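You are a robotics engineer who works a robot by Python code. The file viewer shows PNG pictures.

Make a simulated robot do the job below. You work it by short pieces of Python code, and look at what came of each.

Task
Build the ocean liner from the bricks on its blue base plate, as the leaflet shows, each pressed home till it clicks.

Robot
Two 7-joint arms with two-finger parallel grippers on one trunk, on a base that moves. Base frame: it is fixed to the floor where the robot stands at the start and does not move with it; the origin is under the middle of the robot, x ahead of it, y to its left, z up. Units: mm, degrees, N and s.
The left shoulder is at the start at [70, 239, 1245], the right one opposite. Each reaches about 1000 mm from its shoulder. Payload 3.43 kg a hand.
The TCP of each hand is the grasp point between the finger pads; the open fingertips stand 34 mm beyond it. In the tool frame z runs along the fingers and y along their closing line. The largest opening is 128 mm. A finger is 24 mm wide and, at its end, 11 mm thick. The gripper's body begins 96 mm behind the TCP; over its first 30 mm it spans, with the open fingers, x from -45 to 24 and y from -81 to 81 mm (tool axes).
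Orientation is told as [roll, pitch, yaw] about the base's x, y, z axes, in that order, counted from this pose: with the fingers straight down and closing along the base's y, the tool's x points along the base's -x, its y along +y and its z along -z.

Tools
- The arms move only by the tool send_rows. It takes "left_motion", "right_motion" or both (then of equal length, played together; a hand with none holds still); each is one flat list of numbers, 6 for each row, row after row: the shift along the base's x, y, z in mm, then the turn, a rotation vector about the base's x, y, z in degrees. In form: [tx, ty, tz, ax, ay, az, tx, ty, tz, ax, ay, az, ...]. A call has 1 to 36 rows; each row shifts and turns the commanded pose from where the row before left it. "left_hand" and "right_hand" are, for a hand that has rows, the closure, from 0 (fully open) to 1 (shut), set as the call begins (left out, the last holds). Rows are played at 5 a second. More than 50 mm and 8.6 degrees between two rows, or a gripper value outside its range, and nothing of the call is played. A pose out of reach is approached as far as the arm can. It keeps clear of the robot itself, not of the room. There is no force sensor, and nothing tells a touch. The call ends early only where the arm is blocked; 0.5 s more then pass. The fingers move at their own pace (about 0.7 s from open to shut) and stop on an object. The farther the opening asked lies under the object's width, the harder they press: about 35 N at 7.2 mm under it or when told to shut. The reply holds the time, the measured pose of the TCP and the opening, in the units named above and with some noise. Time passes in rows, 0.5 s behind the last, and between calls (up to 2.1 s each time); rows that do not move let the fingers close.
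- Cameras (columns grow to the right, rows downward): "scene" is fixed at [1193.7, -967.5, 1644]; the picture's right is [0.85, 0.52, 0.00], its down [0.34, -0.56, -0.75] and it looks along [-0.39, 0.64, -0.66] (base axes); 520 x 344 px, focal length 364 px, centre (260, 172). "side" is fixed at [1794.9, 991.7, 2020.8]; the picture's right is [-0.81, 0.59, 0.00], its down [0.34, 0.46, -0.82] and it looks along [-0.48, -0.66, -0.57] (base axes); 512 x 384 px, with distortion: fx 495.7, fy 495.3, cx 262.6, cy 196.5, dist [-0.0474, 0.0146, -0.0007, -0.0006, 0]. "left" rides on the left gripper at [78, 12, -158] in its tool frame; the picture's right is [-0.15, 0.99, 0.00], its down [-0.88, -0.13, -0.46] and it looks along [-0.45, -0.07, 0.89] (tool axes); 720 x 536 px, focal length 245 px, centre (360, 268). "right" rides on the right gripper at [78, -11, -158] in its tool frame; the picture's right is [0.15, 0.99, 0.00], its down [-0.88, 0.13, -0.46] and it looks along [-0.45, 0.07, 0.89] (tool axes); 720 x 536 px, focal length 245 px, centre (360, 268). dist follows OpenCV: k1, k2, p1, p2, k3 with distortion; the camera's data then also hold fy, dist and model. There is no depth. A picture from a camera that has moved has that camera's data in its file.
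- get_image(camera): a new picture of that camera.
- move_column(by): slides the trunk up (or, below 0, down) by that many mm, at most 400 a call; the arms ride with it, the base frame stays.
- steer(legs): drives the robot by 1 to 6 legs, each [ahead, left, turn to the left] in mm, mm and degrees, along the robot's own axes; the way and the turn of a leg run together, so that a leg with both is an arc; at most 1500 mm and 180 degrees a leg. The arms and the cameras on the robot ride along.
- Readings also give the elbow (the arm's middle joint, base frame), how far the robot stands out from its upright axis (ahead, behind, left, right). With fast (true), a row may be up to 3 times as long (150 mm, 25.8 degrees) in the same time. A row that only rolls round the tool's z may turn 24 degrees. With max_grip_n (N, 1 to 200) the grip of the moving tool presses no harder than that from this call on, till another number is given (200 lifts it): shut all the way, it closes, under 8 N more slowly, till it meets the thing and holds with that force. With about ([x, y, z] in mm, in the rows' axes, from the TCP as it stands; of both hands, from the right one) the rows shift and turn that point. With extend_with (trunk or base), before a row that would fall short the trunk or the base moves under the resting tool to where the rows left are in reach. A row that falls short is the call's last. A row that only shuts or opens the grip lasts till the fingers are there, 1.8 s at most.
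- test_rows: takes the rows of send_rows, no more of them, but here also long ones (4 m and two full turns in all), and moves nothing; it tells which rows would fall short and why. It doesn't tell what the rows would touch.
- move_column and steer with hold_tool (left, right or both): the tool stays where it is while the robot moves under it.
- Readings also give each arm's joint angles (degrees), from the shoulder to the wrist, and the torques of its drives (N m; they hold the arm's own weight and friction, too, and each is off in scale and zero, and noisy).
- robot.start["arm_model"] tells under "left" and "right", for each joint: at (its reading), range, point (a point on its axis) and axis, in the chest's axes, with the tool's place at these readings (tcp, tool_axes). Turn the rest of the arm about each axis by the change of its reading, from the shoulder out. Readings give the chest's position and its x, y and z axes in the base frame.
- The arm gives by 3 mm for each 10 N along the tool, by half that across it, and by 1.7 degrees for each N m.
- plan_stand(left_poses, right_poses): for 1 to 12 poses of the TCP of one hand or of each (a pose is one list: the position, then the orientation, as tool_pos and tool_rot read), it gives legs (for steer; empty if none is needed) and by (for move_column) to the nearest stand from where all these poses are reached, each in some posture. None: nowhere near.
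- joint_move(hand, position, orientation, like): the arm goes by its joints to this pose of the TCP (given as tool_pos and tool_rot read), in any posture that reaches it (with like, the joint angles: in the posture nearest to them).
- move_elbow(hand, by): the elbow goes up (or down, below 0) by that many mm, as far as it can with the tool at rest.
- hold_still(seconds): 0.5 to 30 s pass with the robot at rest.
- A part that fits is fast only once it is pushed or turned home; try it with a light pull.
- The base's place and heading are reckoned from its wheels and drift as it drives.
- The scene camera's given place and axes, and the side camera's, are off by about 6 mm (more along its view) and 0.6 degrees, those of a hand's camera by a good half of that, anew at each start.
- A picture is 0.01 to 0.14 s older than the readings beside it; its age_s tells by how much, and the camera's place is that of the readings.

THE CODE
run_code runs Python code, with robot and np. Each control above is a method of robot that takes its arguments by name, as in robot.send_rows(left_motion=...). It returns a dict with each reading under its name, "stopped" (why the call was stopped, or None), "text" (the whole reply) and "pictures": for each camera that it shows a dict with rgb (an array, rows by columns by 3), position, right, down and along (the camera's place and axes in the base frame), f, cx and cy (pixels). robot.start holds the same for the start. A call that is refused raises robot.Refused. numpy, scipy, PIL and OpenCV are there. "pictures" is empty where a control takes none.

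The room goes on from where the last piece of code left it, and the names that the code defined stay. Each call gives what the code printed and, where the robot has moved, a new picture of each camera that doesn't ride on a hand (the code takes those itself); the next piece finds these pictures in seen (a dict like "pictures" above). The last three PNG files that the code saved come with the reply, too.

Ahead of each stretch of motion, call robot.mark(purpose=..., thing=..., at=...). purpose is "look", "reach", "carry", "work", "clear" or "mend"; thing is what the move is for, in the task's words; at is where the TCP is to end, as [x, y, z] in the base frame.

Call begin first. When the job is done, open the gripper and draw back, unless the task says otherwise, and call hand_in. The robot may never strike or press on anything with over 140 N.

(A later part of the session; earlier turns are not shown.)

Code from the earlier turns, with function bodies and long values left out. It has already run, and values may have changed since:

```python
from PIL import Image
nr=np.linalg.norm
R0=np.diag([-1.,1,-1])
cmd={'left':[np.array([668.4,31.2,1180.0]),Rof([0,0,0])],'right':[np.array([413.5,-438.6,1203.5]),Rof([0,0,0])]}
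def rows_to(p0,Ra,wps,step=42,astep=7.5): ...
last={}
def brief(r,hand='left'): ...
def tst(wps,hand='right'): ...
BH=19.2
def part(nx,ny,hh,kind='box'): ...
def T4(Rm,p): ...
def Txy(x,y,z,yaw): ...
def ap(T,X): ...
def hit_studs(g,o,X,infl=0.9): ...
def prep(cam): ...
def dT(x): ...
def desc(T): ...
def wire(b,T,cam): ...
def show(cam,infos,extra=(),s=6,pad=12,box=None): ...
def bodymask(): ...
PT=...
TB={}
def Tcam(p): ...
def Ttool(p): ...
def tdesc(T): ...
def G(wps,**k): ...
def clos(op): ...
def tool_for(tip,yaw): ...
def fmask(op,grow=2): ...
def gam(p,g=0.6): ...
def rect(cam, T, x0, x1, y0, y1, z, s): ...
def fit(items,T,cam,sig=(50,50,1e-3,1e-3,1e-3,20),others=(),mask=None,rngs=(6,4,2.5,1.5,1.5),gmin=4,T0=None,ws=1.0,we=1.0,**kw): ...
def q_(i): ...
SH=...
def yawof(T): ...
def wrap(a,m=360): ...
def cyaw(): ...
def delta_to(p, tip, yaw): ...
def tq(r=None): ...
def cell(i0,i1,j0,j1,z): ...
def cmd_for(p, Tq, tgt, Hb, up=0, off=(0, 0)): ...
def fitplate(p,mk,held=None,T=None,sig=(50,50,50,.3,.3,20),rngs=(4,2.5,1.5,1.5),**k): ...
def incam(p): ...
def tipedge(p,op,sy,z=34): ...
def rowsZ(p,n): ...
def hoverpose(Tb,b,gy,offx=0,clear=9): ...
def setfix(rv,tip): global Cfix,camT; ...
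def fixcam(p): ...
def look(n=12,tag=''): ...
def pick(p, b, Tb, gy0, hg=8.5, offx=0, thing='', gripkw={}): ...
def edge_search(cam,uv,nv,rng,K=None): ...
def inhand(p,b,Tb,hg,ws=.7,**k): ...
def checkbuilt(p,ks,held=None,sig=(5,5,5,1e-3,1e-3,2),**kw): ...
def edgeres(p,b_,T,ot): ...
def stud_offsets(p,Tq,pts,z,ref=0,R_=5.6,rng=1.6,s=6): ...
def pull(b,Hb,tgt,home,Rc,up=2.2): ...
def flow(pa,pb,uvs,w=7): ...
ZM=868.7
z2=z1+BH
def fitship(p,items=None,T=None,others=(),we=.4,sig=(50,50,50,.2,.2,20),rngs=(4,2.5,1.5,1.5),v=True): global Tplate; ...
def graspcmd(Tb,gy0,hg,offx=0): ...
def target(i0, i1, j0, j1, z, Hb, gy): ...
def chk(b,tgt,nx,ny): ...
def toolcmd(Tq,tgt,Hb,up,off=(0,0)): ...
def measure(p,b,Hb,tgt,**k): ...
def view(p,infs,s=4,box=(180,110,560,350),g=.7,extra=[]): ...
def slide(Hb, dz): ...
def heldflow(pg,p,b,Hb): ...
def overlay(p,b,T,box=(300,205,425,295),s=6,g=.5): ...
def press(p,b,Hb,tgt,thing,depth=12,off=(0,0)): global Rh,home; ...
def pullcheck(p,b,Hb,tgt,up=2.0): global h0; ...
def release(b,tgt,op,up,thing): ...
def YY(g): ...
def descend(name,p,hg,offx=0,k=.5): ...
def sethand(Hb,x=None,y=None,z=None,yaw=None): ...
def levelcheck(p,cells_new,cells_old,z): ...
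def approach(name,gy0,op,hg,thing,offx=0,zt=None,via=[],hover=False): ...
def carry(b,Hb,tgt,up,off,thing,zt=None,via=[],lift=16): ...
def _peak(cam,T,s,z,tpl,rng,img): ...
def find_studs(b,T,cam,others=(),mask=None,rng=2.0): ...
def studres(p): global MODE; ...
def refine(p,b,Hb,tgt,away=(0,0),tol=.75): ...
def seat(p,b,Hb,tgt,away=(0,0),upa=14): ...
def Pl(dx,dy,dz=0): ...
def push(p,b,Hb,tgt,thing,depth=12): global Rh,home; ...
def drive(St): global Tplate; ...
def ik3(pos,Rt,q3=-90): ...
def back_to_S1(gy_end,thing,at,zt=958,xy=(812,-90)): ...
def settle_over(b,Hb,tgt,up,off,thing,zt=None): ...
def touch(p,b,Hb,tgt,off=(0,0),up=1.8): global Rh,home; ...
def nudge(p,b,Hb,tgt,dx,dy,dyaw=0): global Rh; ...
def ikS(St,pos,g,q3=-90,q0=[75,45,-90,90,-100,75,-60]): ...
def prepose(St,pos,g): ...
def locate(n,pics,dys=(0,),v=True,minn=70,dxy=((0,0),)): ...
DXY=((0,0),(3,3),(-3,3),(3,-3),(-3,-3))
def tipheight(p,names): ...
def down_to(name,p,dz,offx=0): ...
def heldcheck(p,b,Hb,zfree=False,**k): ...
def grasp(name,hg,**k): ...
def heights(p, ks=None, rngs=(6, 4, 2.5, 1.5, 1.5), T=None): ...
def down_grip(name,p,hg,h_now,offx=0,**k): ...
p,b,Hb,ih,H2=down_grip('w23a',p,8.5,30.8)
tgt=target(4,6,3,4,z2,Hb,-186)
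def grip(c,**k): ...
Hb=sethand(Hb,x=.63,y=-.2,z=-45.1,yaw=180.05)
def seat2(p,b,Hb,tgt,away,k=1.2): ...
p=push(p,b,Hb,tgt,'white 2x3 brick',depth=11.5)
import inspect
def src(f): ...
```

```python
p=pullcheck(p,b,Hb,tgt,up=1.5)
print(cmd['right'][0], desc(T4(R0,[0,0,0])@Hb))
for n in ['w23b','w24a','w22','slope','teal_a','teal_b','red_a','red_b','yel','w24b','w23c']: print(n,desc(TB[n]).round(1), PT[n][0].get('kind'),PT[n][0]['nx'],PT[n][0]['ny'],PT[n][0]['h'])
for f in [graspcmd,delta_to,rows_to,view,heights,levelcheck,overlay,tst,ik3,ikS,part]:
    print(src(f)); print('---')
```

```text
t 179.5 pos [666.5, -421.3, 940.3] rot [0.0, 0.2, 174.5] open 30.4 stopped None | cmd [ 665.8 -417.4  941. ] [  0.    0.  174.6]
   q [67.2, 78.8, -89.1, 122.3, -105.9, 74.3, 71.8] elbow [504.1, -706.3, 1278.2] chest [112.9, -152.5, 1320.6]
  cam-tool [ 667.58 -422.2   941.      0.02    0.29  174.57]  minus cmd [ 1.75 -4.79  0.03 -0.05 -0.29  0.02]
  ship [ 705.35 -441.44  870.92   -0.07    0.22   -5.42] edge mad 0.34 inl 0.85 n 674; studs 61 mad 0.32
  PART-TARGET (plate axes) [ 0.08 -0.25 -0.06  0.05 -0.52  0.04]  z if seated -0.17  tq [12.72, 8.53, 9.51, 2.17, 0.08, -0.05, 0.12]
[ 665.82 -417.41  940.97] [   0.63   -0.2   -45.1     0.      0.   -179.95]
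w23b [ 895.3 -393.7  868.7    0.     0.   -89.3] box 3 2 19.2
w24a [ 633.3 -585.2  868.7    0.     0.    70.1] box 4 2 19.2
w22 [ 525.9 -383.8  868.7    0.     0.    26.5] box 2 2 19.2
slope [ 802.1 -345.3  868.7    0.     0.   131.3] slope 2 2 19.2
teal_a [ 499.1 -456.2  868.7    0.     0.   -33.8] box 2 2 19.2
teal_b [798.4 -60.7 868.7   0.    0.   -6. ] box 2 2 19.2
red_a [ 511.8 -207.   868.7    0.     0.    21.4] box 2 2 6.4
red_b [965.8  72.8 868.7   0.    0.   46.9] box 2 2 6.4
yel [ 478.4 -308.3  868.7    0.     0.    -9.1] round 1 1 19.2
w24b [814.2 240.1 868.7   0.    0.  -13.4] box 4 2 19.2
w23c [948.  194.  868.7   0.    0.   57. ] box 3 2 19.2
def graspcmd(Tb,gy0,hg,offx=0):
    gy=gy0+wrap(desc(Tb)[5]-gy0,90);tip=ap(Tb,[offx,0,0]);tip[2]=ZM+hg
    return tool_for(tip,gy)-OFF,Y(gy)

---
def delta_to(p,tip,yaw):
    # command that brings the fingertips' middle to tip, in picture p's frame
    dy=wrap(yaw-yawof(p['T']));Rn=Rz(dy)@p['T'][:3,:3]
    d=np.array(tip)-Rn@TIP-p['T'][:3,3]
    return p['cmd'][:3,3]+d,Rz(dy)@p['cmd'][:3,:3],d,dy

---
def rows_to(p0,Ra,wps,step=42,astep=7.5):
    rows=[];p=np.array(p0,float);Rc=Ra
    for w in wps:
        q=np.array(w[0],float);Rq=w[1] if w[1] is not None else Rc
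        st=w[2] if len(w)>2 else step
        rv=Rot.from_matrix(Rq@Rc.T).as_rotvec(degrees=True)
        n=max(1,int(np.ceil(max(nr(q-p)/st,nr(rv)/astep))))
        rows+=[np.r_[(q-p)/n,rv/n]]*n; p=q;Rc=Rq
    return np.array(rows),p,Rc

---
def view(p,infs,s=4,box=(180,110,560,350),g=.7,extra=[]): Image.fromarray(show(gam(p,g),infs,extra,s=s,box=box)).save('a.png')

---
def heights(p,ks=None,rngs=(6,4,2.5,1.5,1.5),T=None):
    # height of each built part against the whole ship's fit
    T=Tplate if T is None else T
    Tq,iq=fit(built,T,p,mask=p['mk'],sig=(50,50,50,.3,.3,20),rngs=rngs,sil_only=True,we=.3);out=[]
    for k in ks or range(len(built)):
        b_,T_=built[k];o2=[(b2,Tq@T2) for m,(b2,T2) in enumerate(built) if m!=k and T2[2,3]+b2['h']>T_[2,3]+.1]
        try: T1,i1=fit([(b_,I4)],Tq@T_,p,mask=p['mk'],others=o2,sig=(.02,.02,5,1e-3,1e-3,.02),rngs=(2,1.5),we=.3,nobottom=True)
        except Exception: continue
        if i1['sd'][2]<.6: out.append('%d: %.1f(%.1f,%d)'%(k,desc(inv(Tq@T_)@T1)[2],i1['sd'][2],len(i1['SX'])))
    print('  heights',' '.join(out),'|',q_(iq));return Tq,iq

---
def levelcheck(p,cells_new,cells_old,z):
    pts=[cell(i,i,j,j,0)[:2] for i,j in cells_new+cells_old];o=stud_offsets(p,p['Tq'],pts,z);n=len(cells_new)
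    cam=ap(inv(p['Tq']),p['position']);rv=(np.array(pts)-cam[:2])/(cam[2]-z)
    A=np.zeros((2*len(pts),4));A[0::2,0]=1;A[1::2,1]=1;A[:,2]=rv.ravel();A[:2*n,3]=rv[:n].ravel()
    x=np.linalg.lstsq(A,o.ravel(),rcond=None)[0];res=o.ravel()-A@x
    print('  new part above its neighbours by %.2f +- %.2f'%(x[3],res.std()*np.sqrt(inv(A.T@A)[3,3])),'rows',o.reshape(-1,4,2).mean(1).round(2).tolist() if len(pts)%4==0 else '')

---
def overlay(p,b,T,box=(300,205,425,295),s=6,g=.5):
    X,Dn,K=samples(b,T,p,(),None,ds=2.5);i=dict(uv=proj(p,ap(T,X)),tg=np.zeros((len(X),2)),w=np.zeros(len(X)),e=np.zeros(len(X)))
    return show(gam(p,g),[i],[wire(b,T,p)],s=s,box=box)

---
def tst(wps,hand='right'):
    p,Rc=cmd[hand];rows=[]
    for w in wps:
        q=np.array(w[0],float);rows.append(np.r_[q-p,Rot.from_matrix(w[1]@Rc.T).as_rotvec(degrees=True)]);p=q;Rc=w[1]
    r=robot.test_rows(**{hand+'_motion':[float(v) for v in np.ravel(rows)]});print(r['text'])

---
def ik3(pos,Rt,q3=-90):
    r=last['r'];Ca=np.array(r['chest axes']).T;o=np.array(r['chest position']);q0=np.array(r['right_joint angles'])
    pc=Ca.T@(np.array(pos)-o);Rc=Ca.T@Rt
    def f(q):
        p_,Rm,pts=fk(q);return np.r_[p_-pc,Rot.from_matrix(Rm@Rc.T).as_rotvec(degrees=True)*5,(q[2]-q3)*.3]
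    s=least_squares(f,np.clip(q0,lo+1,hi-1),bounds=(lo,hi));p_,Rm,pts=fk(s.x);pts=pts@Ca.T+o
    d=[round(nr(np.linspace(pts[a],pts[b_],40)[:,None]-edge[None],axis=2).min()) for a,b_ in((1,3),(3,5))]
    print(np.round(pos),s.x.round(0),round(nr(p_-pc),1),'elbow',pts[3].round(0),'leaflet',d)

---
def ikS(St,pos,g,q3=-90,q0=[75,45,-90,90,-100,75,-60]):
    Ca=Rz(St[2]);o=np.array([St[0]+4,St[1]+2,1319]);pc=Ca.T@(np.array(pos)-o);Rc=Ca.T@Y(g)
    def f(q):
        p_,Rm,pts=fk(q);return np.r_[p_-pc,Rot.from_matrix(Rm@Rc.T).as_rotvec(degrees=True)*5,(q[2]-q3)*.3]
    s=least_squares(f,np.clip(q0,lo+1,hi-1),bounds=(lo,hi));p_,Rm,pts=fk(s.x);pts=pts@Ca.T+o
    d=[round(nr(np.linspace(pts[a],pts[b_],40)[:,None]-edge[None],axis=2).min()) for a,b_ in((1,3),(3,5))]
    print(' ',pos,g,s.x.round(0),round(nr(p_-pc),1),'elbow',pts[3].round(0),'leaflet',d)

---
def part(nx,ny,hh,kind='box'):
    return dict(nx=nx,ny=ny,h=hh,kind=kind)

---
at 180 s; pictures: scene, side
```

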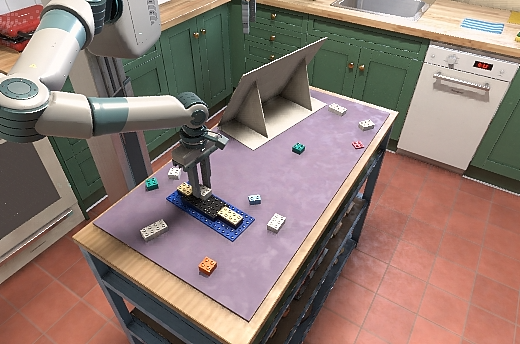

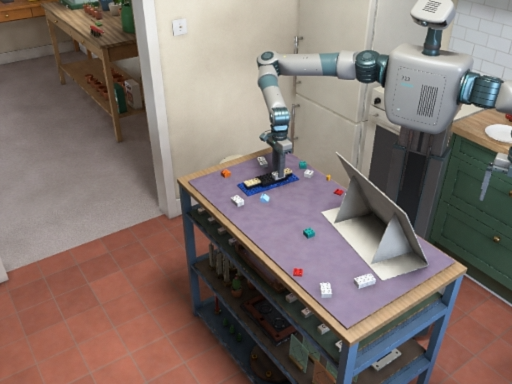

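```python
release(b,tgt,50,24,'white 2x3 brick')
THING='second white 2x3 brick'
approach('w23b',-179,68,12.8,THING,zt=ZM+34+45,hover=True)
p=look(16,'over w23b')
DXY_=DXY if 'DXY' in globals() else ((0,0),)
print(DXY_)
locate('w23b',[p],dys=(0,-3,3),dxy=DXY_,minn=40)
tipheight(p,['w23b'])
view(p,[p['last'][1]],s=3,box=(160,60,560,400))
```

```text
t 181.1 pos [667.5, -421.1, 964.3] rot [0.1, 0.2, 174.5] open 50.5 stopped None | cmd [ 665.8 -417.4  965. ] [  0.    0.  174.6]
   q [69.0, 79.7, -87.3, 123.6, -103.6, 77.1, 71.5] elbow [500.6, -706.0, 1281.6] chest [112.7, -152.5, 1320.7]
t 183.6 pos [895.7, -392.8, 933.6] rot [0.0, 0.2, -179.1] open 67.6 stopped None | cmd [ 894.5 -391.2  935.4] [   0.     0.  -179.3]
   q [73.6, 56.0, -86.3, 74.6, -96.5, 77.8, 38.8] elbow [618.3, -578.0, 1245.2] chest [114.4, -152.0, 1317.3]
  cam-tool [ 896.12 -393.13  932.93    0.14    0.3  -179.08]  minus cmd [ 1.63 -1.91 -2.47 -0.14 -0.3   0.22]
((0, 0), (3, 3), (-3, 3), (3, -3), (-3, -3))
   w23b over w23b [ 896.14 -391.89  -89.55] edge mad 0.11 inl 0.82 n 131; studs 6 mad 0.17
    w23b tips above mat 29.4 +- 0.7 edge mad 0.10 inl 0.86 n 168; studs 6 mad 0.20
    by readings 30.2, 30.9
at 184 s; pictures: scene, side, a.png
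```

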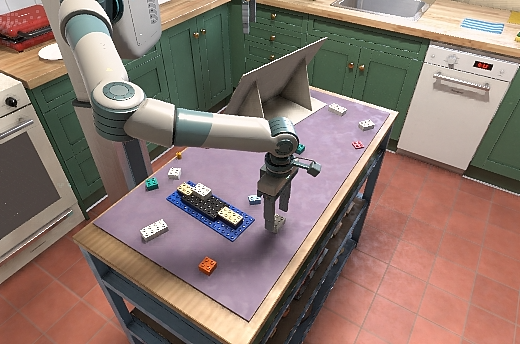

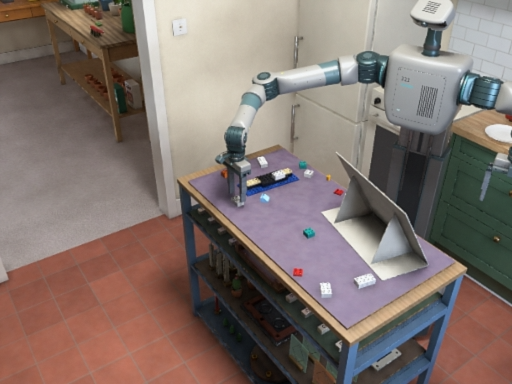

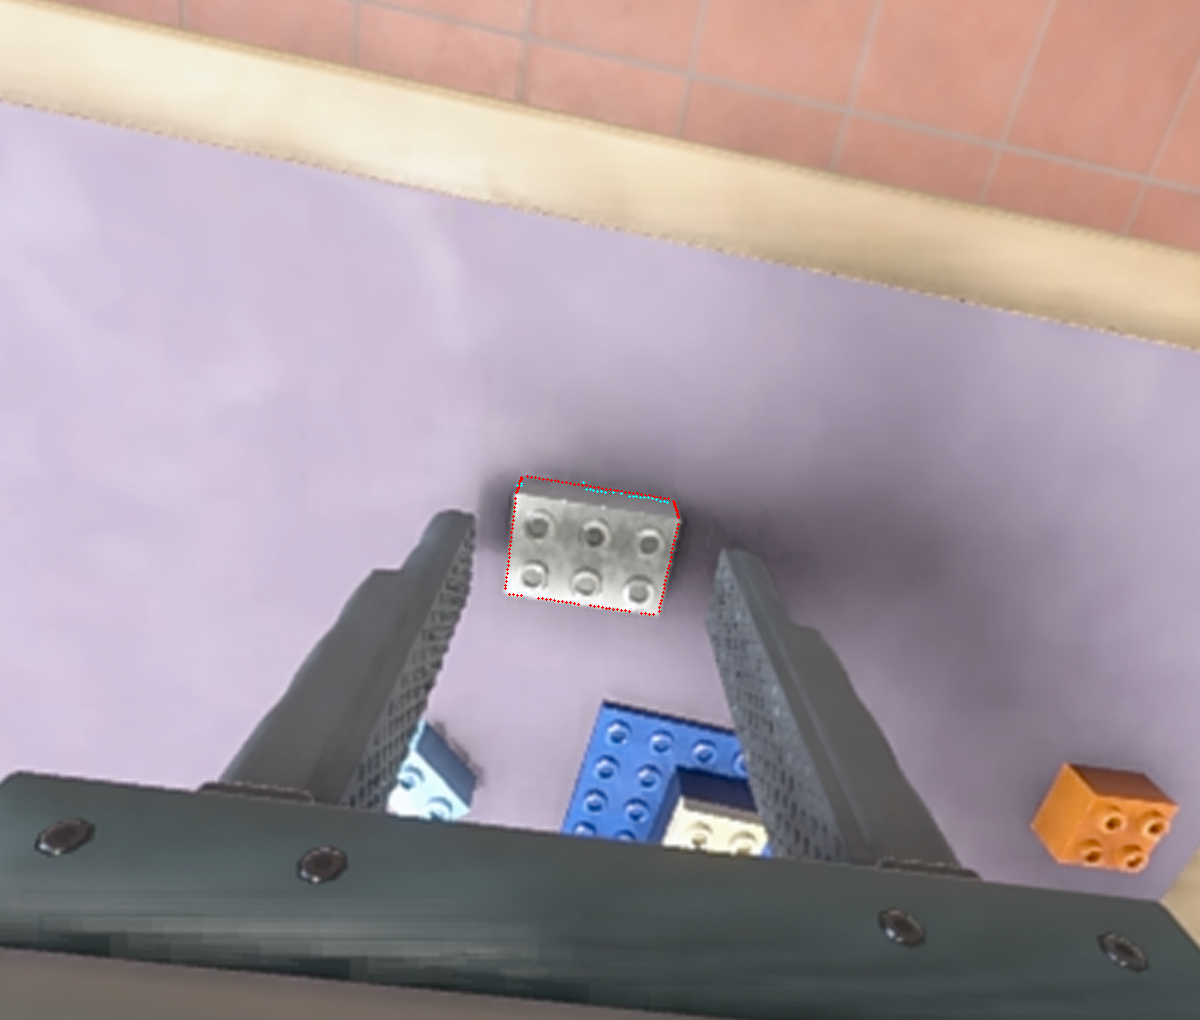

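```python
p,b,Hb,ih,H2=down_grip('w23b',p,12.4,30.0)
H3,_=heldcheck(p,b,Hb,True,sil_only=False)
tipheight(p,['w23b'])
Image.fromarray(overlay(p,b,p['T']@H3,box=(280,190,440,300))).save('a.png')
```

```text
t 184.6 pos [895.9, -391.0, 915.4] rot [0.1, 0.1, -179.6] open 67.6 stopped None | cmd [ 894.3 -389.9  917.8] [   0.     0.  -179.8]
   q [72.6, 55.0, -87.7, 73.1, -96.4, 75.4, 38.9] elbow [619.9, -573.8, 1241.5] chest [114.7, -151.7, 1321.6]
t 185.6 pos [896.3, -391.5, 915.3] rot [0.2, 0.0, -179.6] open 46.8 stopped None | cmd [ 894.3 -389.9  917.8] [   0.     0.  -179.8]
   q [72.6, 55.0, -87.7, 72.8, -96.3, 75.6, 38.7] elbow [621.6, -572.6, 1238.7] chest [114.8, -151.7, 1321.6]
  cam-tool [ 898.12 -392.07  916.08    0.2     0.2  -179.62]  minus cmd [ 3.78 -2.18 -1.72 -0.2  -0.2   0.15]
  in hand [  0.55  -0.18 -46.4   -0.     0.    90.05] edge mad 0.29 inl 0.60 n 81; studs 2 mad 0.35
  held now [  0.61  -0.17 -46.61  -0.     0.    90.08] edge mad 0.23 inl 0.59 n 81; studs 2 mad 0.36
  held now [  0.3   -0.24 -46.09  -0.     0.    90.16] edge mad 0.15 inl 0.70 n 114; studs 2 mad 0.34
    w23b tips above mat 12.1 +- 1.1 edge mad 0.13 inl 0.70 n 115; studs 2 mad 0.32
    by readings 13.4, 12.6
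at 186 s; pictures: scene, side, a.png
```

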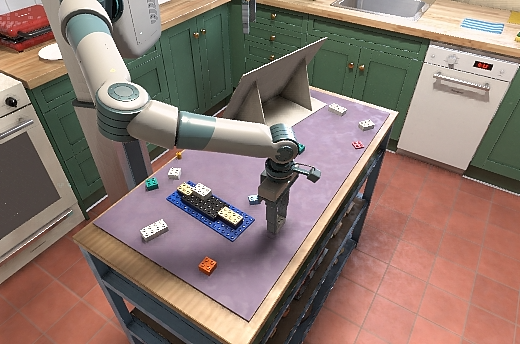

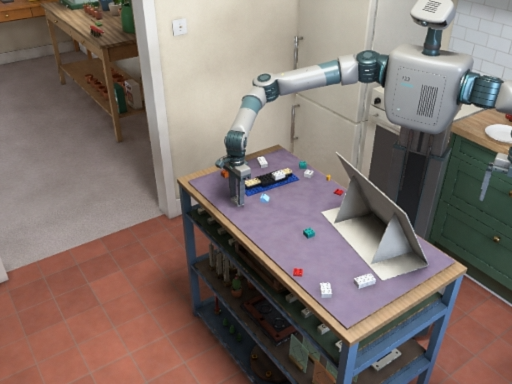

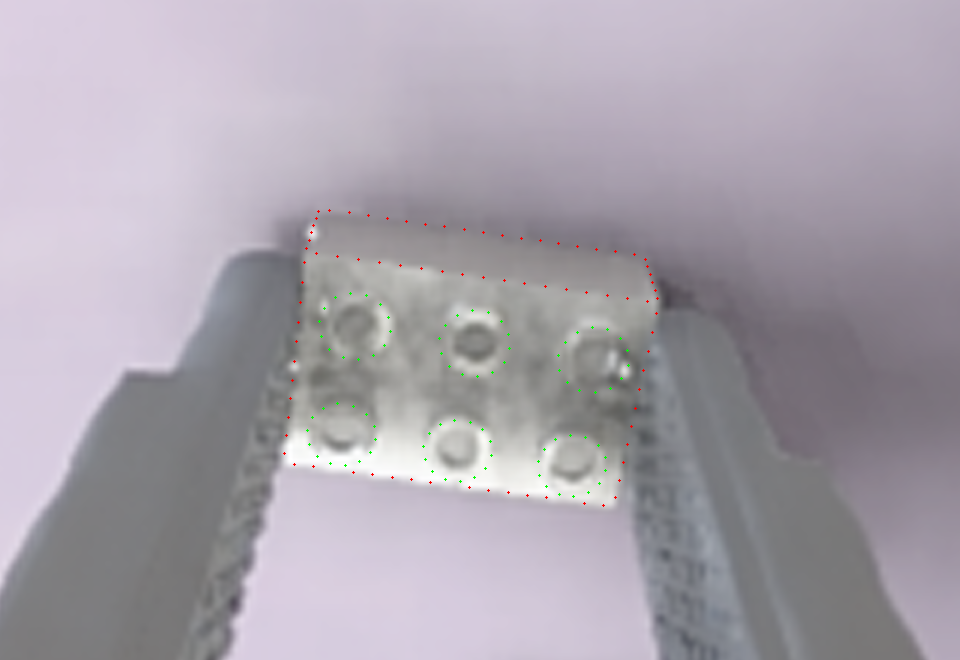

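```python
Hb=sethand(Hb,x=.45,y=-.18,z=-46.4,yaw=90.08)
tgt=target(4,6,1,2,z2,Hb,-96);chk(b,tgt,3,2)
p=carry(b,Hb,tgt,BH+SH+5,(1.5,-1.5),THING)
fitship(p,others=[(b,p['T']@Hb)],rngs=(8,6,4,2));measure(p,b,Hb,tgt)
H3,_=heldcheck(p,b,Hb,True,sil_only=False);H4,_=heldcheck(p,b,Hb,True)
view(p,[p['iq']],s=3,box=(160,100,560,400),extra=[wire(b,p['T']@H3,p)])
```

```text
t 189.0 pos [666.3, -454.3, 970.4] rot [-0.1, 0.0, -95.4] open 46.8 stopped None | cmd [ 664.8 -452.3  970. ] [  0.    0.  -95.5]
   q [69.7, 84.0, -88.0, 122.6, -101.8, 75.9, -23.8] elbow [473.8, -723.5, 1297.1] chest [112.9, -153.6, 1320.4]
  cam-tool [ 666.95 -454.76  969.46   -0.18    0.23  -95.41]  minus cmd [ 2.16 -2.46 -0.54  0.24  0.16  0.09]
  ship [ 704.35 -439.58  869.92   -0.06    0.02   -5.29] edge mad 0.28 inl 0.76 n 1051; studs 64 mad 0.28
  ship [ 704.35 -439.58  869.92   -0.06    0.02   -5.29] edge mad 0.28 inl 0.76 n 1052; studs 64 mad 0.28
  PART-TARGET (plate axes) [ 3.82 -2.88 28.2   0.29  0.16 -0.03]  z if seated 36.33  tq [10.92, 7.74, 9.6, 1.49, 0.11, -0.12, 0.02]
  held now [  0.66  -0.12 -46.72   0.     0.    90.3 ] edge mad 0.05 inl 1.00 n 82; studs 2 mad 0.28
  held now [  0.66  -0.12 -46.72   0.     0.    90.3 ] edge mad 0.05 inl 1.00 n 82; studs 2 mad 0.28
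at 189 s; pictures: scene, side, a.png
```

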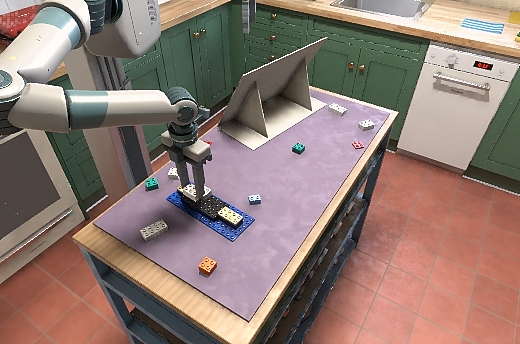

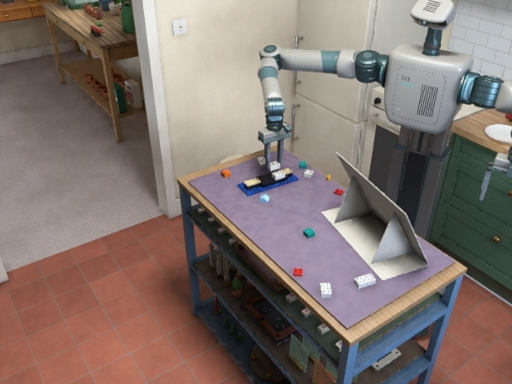

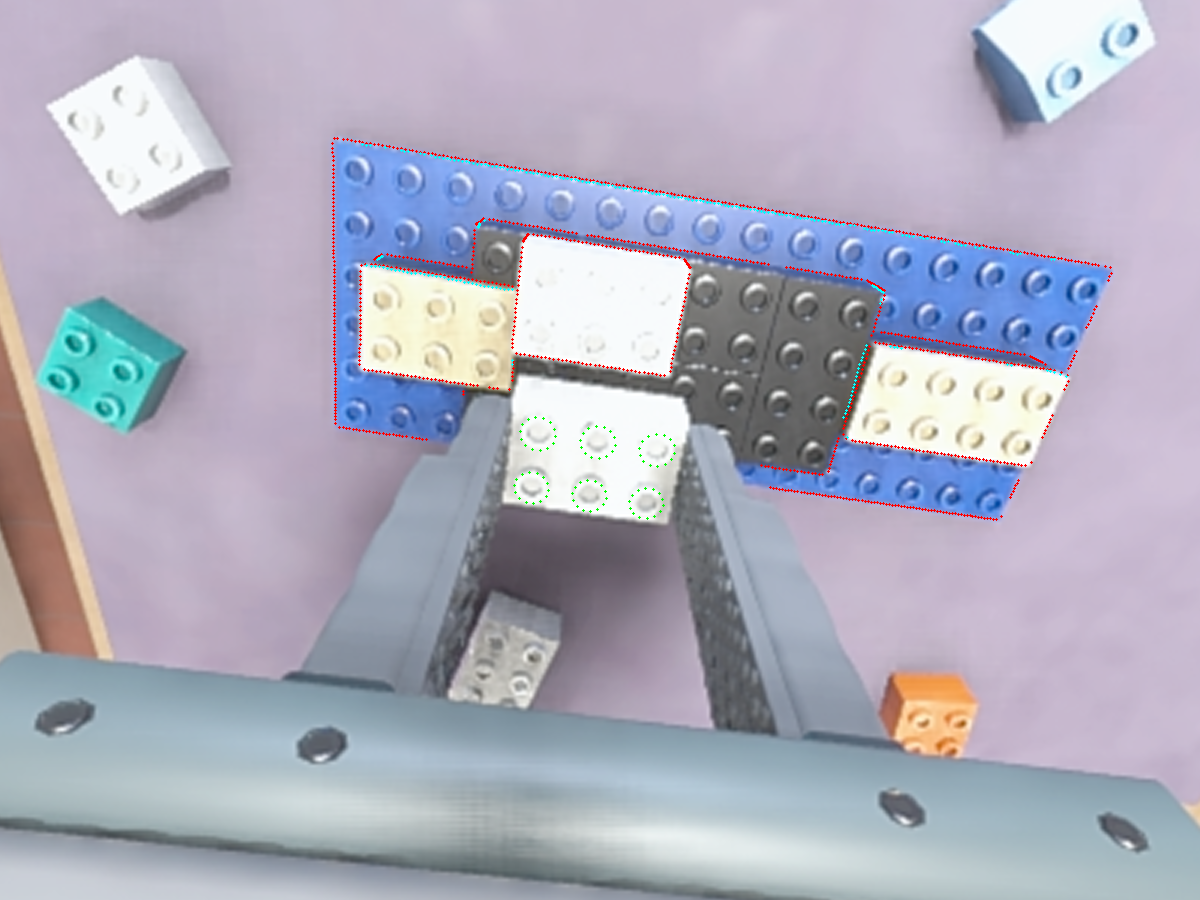

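```python
Hb=sethand(Hb,x=.63,y=-.12,z=-46.65,yaw=90.25)
measure(p,b,Hb,tgt)
pH=p
p=seat(p,b,Hb,tgt,away=(1,-1))
H3,_=heldcheck(p,b,Hb,True,sil_only=False)
view(p,[p['iq']],s=4,box=(220,140,520,340),extra=[wire(b,p['T']@Hb,p)])
```

```text
ship [ 704.35 -439.58  869.92   -0.06    0.02   -5.29] edge mad 0.28 inl 0.76 n 1053; studs 64 mad 0.28
  PART-TARGET (plate axes) [ 3.87 -3.06 27.95  0.29  0.16  0.14]  z if seated 36.53  tq [10.92, 7.74, 9.6, 1.49, 0.11, -0.12, 0.02]
t 190.4 pos [662.5, -452.8, 946.5] rot [0.1, 0.3, -95.7] open 46.8 stopped None | cmd [ 661.5 -449.2  948. ] [  0.    0.  -95.6]
   q [67.2, 83.3, -89.3, 122.2, -104.5, 72.7, -22.7] elbow [477.0, -718.3, 1290.5] chest [112.8, -153.6, 1320.4]
  cam-tool [ 662.26 -453.7   946.55    0.12    0.35  -95.45]  minus cmd [ 0.78 -4.46 -1.49  0.34 -0.15  0.18]
  ship [ 703.8  -439.91  869.79   -0.11   -0.03   -5.29] edge mad 0.29 inl 0.78 n 969; studs 65 mad 0.20
  PART-TARGET (plate axes) [-0.1  -1.97  5.2   0.46 -0.09  0.1 ]  z if seated 9.93  tq [11.01, 7.74, 9.69, 1.57, -0.03, -0.09, 0.04]
  held now [ -0.01  -0.07 -45.58  -0.    -0.    90.29] edge mad 0.08 inl 1.00 n 64; studs 2 mad 0.48
at 190 s; pictures: scene, side, a.png
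```

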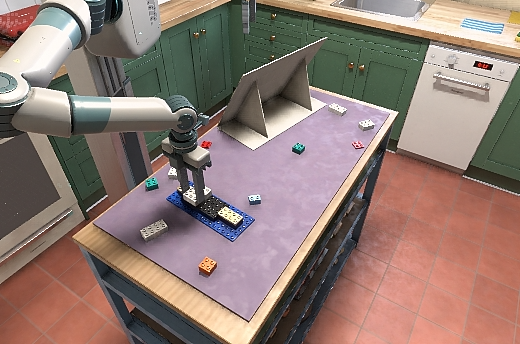

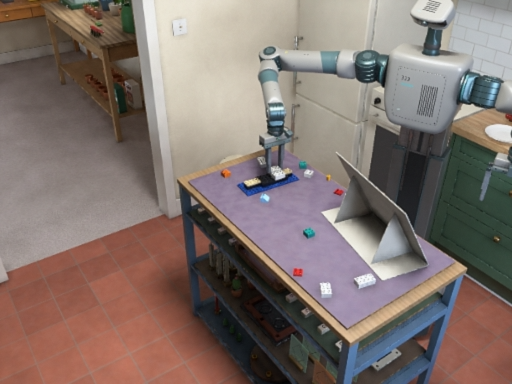

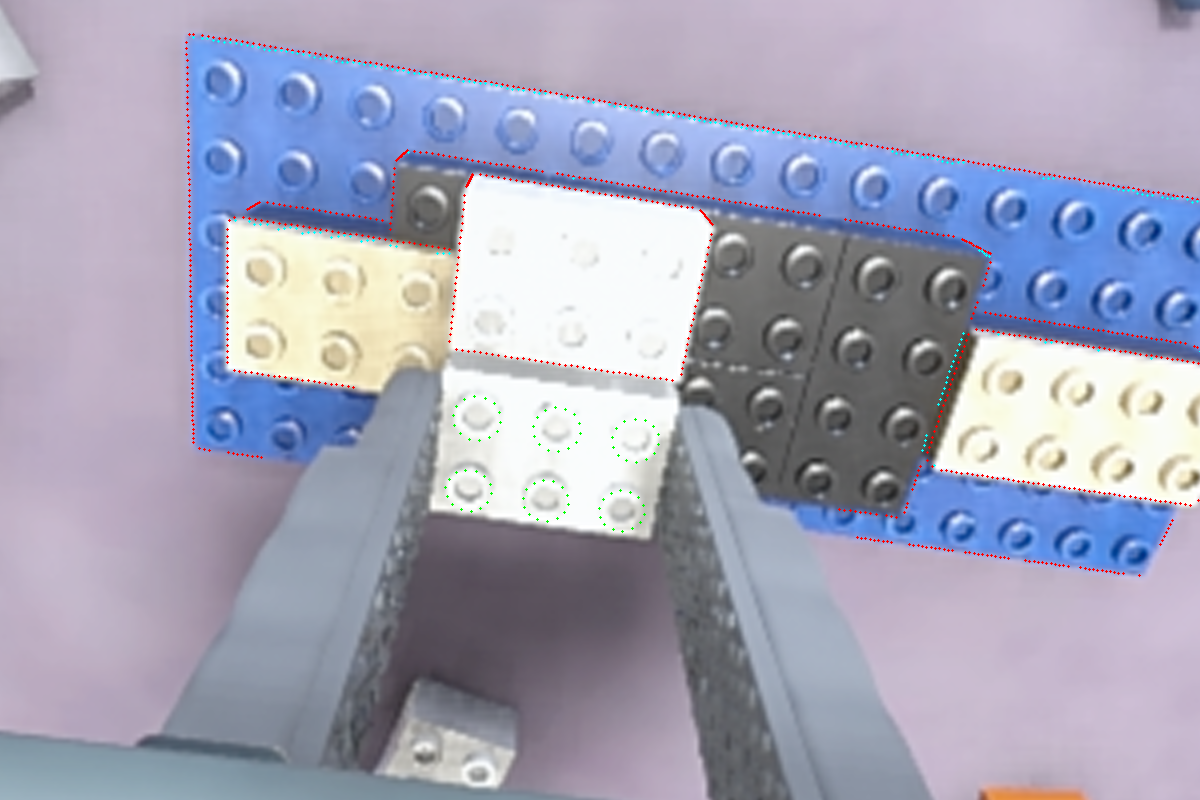

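```python
p=refine(p,b,Hb,tgt,away=(1,-1))
```

```text
t 191.3 pos [661.5, -450.8, 945.9] rot [0.1, 0.3, -95.7] open 46.8 stopped None | cmd [ 661.9 -447.5  948.1] [  0.    0.  -95.7]
   q [67.2, 83.1, -89.2, 122.4, -104.6, 72.9, -22.4] elbow [479.6, -720.7, 1287.2] chest [112.9, -153.6, 1320.4]
  cam-tool [ 661.32 -452.75  947.48    0.19    0.34  -95.46]  minus cmd [-0.57 -5.3  -0.66  0.32 -0.22  0.26]
  ship [ 702.88 -441.12  870.93   -0.1    -0.01   -5.33] edge mad 0.28 inl 0.78 n 930; studs 62 mad 0.23
  PART-TARGET (plate axes) [-0.26  0.15  4.98  0.44 -0.17  0.12]  z if seated 4.53  tq [11.56, 7.57, 9.85, 1.79, 0.15, -0.12, -0.01]
at 191 s; pictures: scene, side
```

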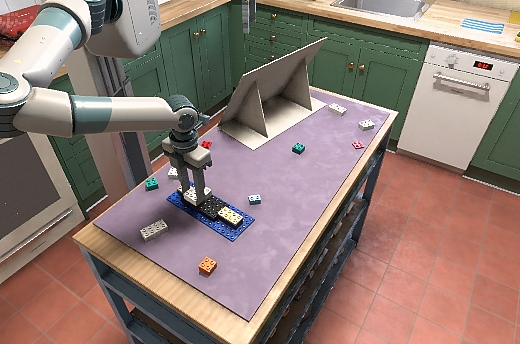

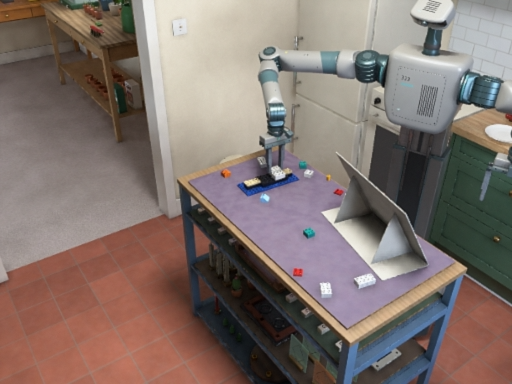

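```python
p=touch(p,b,Hb,tgt,off=(0.1,0.0))
```

```text
t 192.6 pos [662.9, -451.7, 944.1] rot [0.1, 0.3, -95.7] open 46.8 stopped None | cmd [ 662.2 -447.6  945. ] [  0.    0.  -95.8]
   q [67.0, 83.0, -89.3, 122.0, -104.7, 72.5, -22.5] elbow [481.9, -718.2, 1286.0] chest [112.4, -153.3, 1320.5]
  cam-tool [ 662.93 -451.83  944.21    0.15    0.31  -95.45]  minus cmd [ 0.69 -4.18 -0.75  0.29 -0.18  0.39]
  ship [ 704.25 -439.67  869.67   -0.11    0.02   -5.25] edge mad 0.29 inl 0.78 n 930; studs 62 mad 0.19
  PART-TARGET (plate axes) [-0.03 -0.32  2.94  0.41 -0.17  0.06]  z if seated 3.71  tq [9.86, 7.46, 8.46, 0.59, 0.11, -0.04, -0.06]
at 193 s; pictures: scene, side
```

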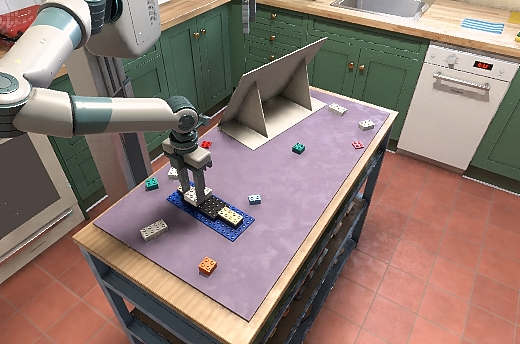

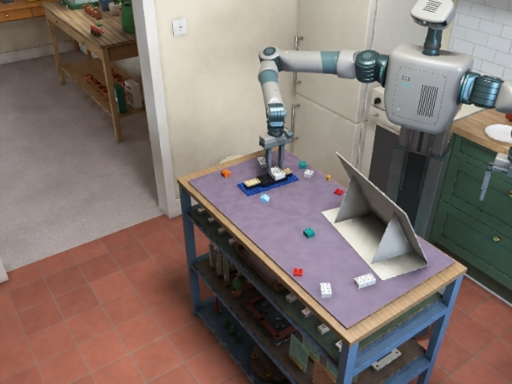

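```python
p=push(p,b,Hb,tgt,THING,depth=11.5)
H3,_=heldcheck(p,b,Hb,True,sil_only=False)
view(p,[p['iq']],s=6,box=(270,160,470,300),g=1.6,extra=[wire(b,p['Tq']@tgt,p)])
```

```text
t 193.9 pos [661.7, -451.7, 940.2] rot [0.2, 0.2, -95.7] open 46.8 stopped None | cmd [ 662.2 -447.6  931.7] [  0.    0.  -95.8]
   q [66.4, 82.6, -89.3, 121.4, -105.1, 72.1, -22.6] elbow [485.9, -718.2, 1288.1] chest [109.9, -151.6, 1322.1]
  cam-tool [ 661.78 -450.62  941.06    0.22    0.36  -95.63]  minus cmd [-0.46 -2.98  9.4   0.33 -0.25  0.21]
  ship [ 703.09 -438.53  869.96   -0.05    0.08   -5.43] edge mad 0.30 inl 0.77 n 923; studs 62 mad 0.24
  PART-TARGET (plate axes) [ 0.04 -0.3  -0.53  0.41 -0.3   0.04]  z if seated 0.21  tq [3.61, 3.58, 2.03, -0.66, 0.07, -0.99, -0.08]
  held now [  0.88  -0.   -47.03   0.    -0.    90.36] edge mad 0.06 inl 1.00 n 24; studs 2 mad 0.24
at 194 s; pictures: scene, side, a.png
```

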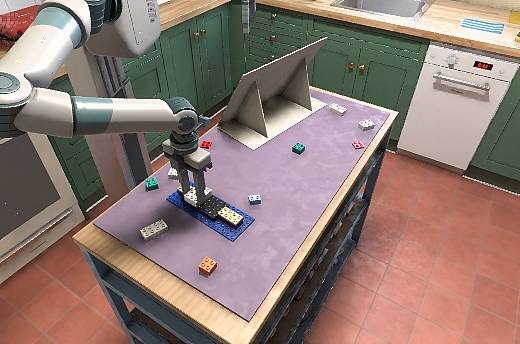

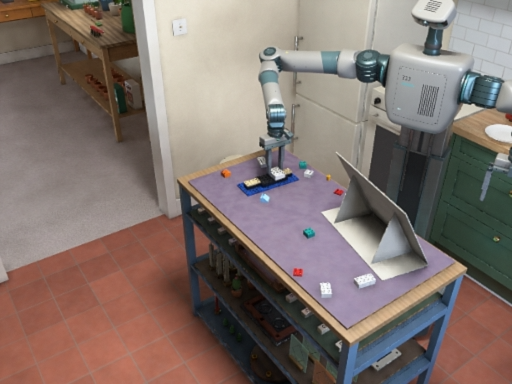

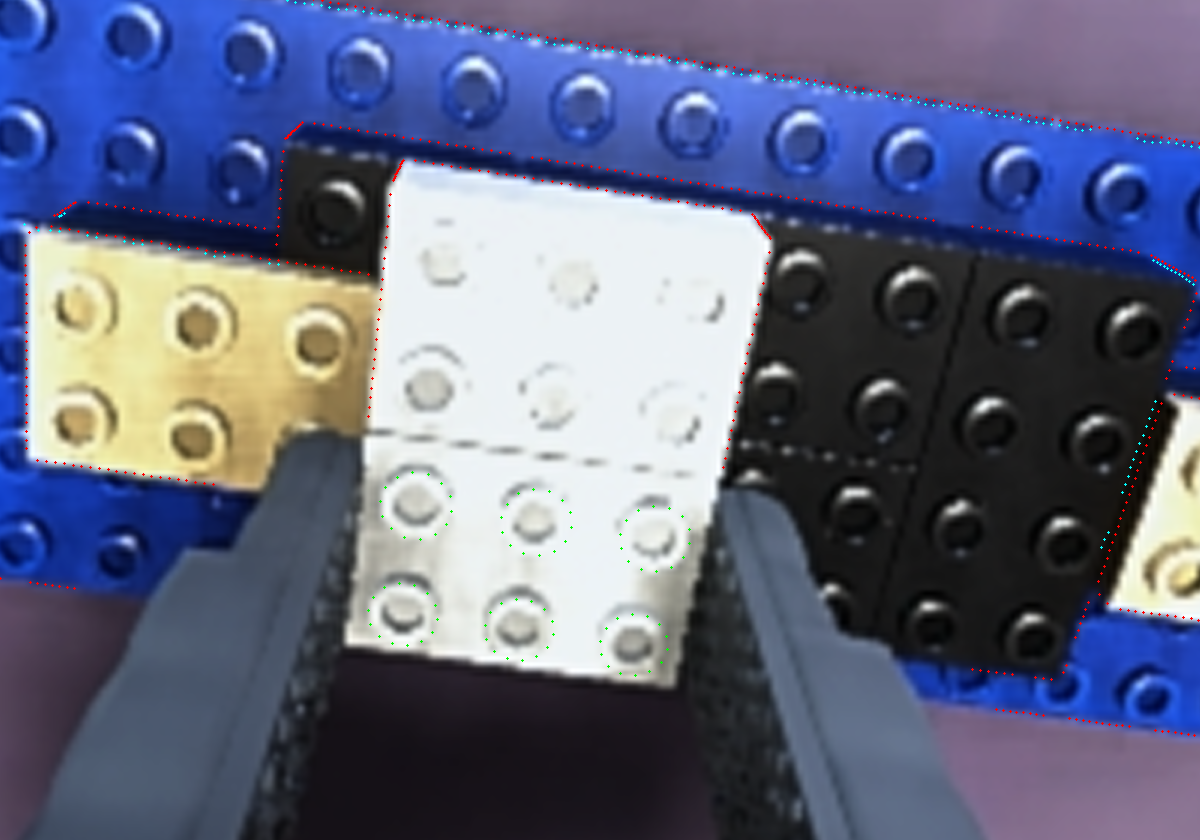

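```python
p=pullcheck(p,b,Hb,tgt,up=1.5)
```

```text
t 195.3 pos [661.5, -451.3, 940.3] rot [0.2, 0.3, -95.7] open 46.8 stopped None | cmd [ 662.2 -447.6  942.6] [  0.    0.  -95.8]
   q [66.3, 82.8, -89.0, 122.1, -105.3, 72.3, -22.2] elbow [479.9, -720.1, 1285.4] chest [111.8, -152.8, 1319.9]
  cam-tool [ 661.64 -450.32  941.12    0.2     0.39  -95.56]  minus cmd [-0.59 -2.68 -1.52  0.37 -0.24  0.28]
  ship [ 702.94 -438.14  870.01   -0.05    0.07   -5.35] edge mad 0.29 inl 0.77 n 927; studs 62 mad 0.23
  PART-TARGET (plate axes) [ 0.04 -0.32 -0.5   0.43 -0.27  0.04]  z if seated 0.27  tq [11.05, 8.37, 9.42, 1.28, 0.35, 0.17, -0.09]
at 195 s; pictures: scene, side
```

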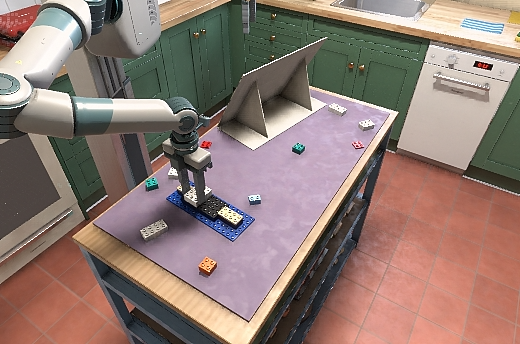

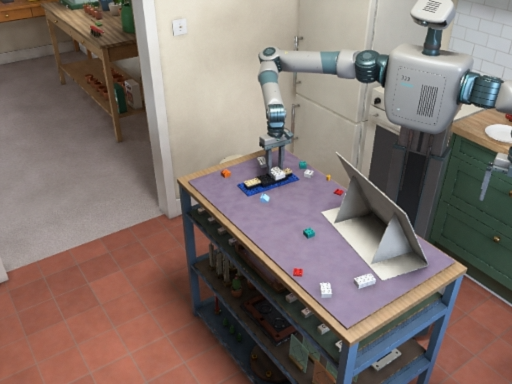

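```python
pc_,Rc_=graspcmd(TB['w24a'],-199.9,8.5)
tst([(cmd['right'][0]+[0,0,23],cmd['right'][1]),(pc_+[0,0,40],Rc_),(pc_,Rc_)])
release(b,tgt,64,23,THING)
THING='white 2x4 brick'
approach('w24a',-199.9,84,8.5,THING,zt=ZM+34+50,hover=True)
p=look(16,'over w24a')
locate('w24a',[p],dys=(0,-3,3),dxy=DXY,minn=40)
tipheight(p,['w24a'])
view(p,[p['last'][1]],s=3,box=(160,60,560,400))
```

```text
every row is in reach
t 196.8 pos [663.8, -450.7, 962.8] rot [0.2, 0.3, -95.6] open 63.4 stopped None | cmd [ 662.2 -447.6  965.6] [  0.    0.  -95.8]
   q [67.8, 83.7, -87.1, 123.3, -103.1, 75.1, -22.6] elbow [478.3, -721.7, 1294.7] chest [111.6, -152.9, 1319.9]
t 200.3 pos [633.5, -586.0, 933.8] rot [0.0, 0.2, 160.2] open 83.5 stopped None | cmd [ 632.5 -582.7  935.4] [  0.    0.  160.1]
   q [63.9, 97.9, -92.4, 117.2, -100.8, 63.2, 62.3] elbow [387.5, -761.0, 1326.3] chest [111.4, -153.4, 1317.0]
  cam-tool [ 632.64 -586.46  934.03   -0.02    0.42  160.29]  minus cmd [ 0.16 -3.73 -1.37 -0.12 -0.4   0.17]
   w24a over w24a [ 630.58 -584.56   70.04] edge mad 0.17 inl 0.90 n 159; studs 8 mad 0.18
    w24a tips above mat 30.6 +- 0.6 edge mad 0.11 inl 0.90 n 209; studs 8 mad 0.17
    by readings 31.3, 31.1
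at 200 s; pictures: scene, side, a.png
```

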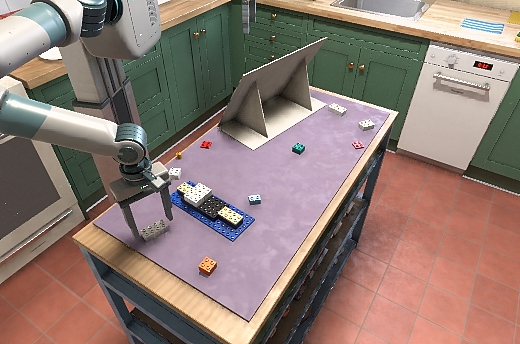

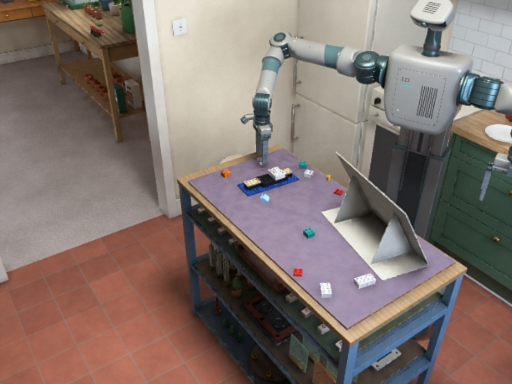

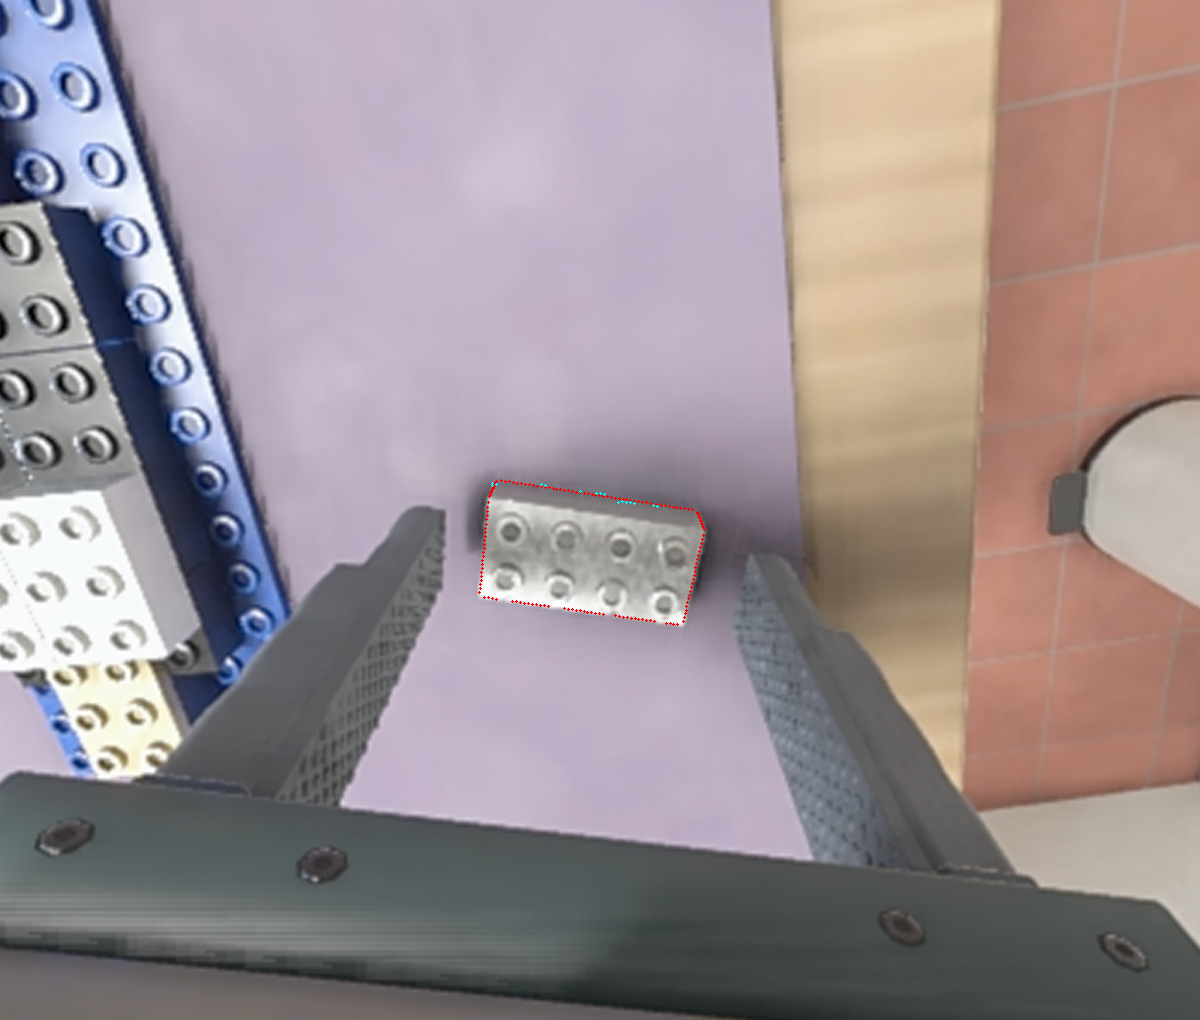

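```python
p,b,Hb,ih,H2=down_grip('w24a',p,7.5,31.0)
H3,_=heldcheck(p,b,Hb,True,sil_only=False)
tipheight(p,['w24a'])
Image.fromarray(overlay(p,b,p['T']@H3,box=(280,190,440,300))).save('a.png')
```

```text
t 201.5 pos [630.0, -584.0, 909.3] rot [0.0, 0.2, 160.2] open 83.5 stopped None | cmd [ 630.2 -580.8  911.9] [  0.    0.  159.9]
   q [61.9, 96.4, -94.3, 116.2, -102.8, 59.7, 63.6] elbow [396.7, -759.4, 1324.5] chest [111.5, -153.4, 1317.0]
t 202.5 pos [629.5, -584.3, 909.5] rot [0.0, 0.1, 160.2] open 62.6 stopped None | cmd [ 630.2 -580.8  911.9] [  0.    0.  159.9]
   q [61.9, 96.5, -94.2, 116.2, -102.7, 59.8, 63.5] elbow [396.7, -759.4, 1324.5] chest [111.6, -153.5, 1317.0]
  cam-tool [ 629.98 -585.38  909.61   -0.04    0.28  160.36]  minus cmd [-0.2  -4.61 -2.29 -0.06 -0.28  0.49]
  in hand [ -1.44  -0.14 -41.5    0.    -0.   -89.64] edge mad 0.17 inl 0.78 n 103; studs 4 mad 0.54
  held now [ -1.77  -0.2  -40.82   0.     0.   -89.46] edge mad 0.10 inl 0.78 n 99; studs 4 mad 0.47
  held now [ -1.92  -0.22 -40.58   0.     0.   -89.39] edge mad 0.08 inl 0.86 n 145; studs 4 mad 0.47
    w24a tips above mat 6.5 +- 0.8 edge mad 0.07 inl 0.86 n 145; studs 4 mad 0.42
    by readings 6.9, 6.8
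at 203 s; pictures: scene, side, a.png
```

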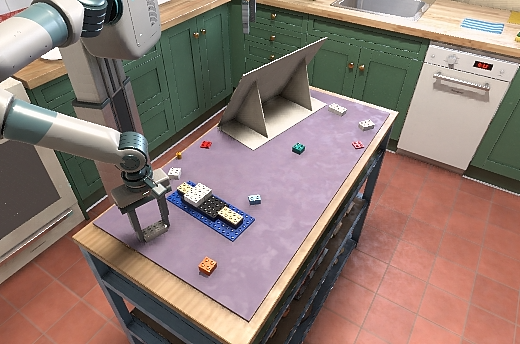

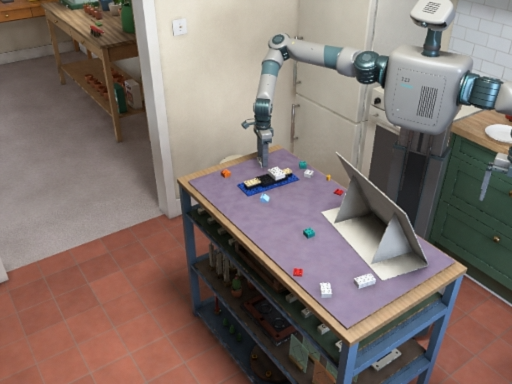

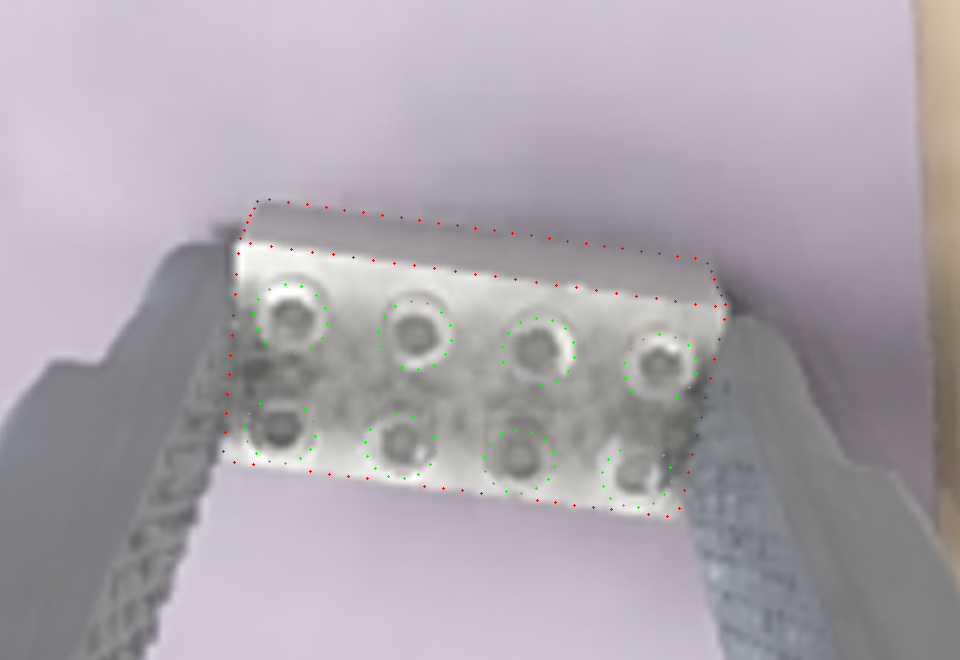

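```python
Hb=sethand(Hb,x=-1.8,y=-.18,z=-40.8,yaw=-89.5)
tgt=target(7,8,1,4,z2,Hb,-185.4);chk(b,tgt,2,4)
p=carry(b,Hb,tgt,BH+SH+5,(1.5,0),THING)
fitship(p,others=[(b,p['T']@Hb)],rngs=(8,6,4,2));measure(p,b,Hb,tgt)
H3,_=heldcheck(p,b,Hb,True,sil_only=False);H4,_=heldcheck(p,b,Hb,True)
view(p,[p['iq']],s=3,box=(160,50,560,350),extra=[wire(b,p['T']@H3,p)])
```

```text
t 204.8 pos [700.0, -437.4, 963.0] rot [-0.2, 0.4, 174.2] open 62.6 stopped None | cmd [ 701.8 -435.8  964.4] [  0.    0.  174.2]
   q [71.2, 79.4, -88.9, 117.2, -101.6, 75.8, 65.6] elbow [505.8, -704.3, 1283.8] chest [113.4, -152.9, 1320.2]
  cam-tool [ 701.33 -438.    961.81   -0.22    0.55  174.26]  minus cmd [-0.5  -2.22 -2.59  0.16 -0.57  0.11]
  ship [ 705.45 -439.19  869.29   -0.13    0.11   -5.28] edge mad 0.22 inl 0.89 n 782; studs 72 mad 0.27
  ship [ 705.45 -439.19  869.29   -0.13    0.11   -5.28] edge mad 0.22 inl 0.91 n 776; studs 72 mad 0.27
  PART-TARGET (plate axes) [-2.11  1.   26.84  0.34 -0.66  0.03]  z if seated 31.74  tq [13.36, 7.1, 10.02, 1.03, -0.03, 0.07, 0.0]
  held now [ -1.49  -0.19 -41.71   0.     0.   -89.68] edge mad 0.14 inl 0.94 n 148; studs 4 mad 0.17
  held now [ -1.33  -0.17 -41.96   0.     0.   -89.64] edge mad 0.07 inl 0.96 n 103; studs 4 mad 0.17
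at 205 s; pictures: scene, side, a.png
```

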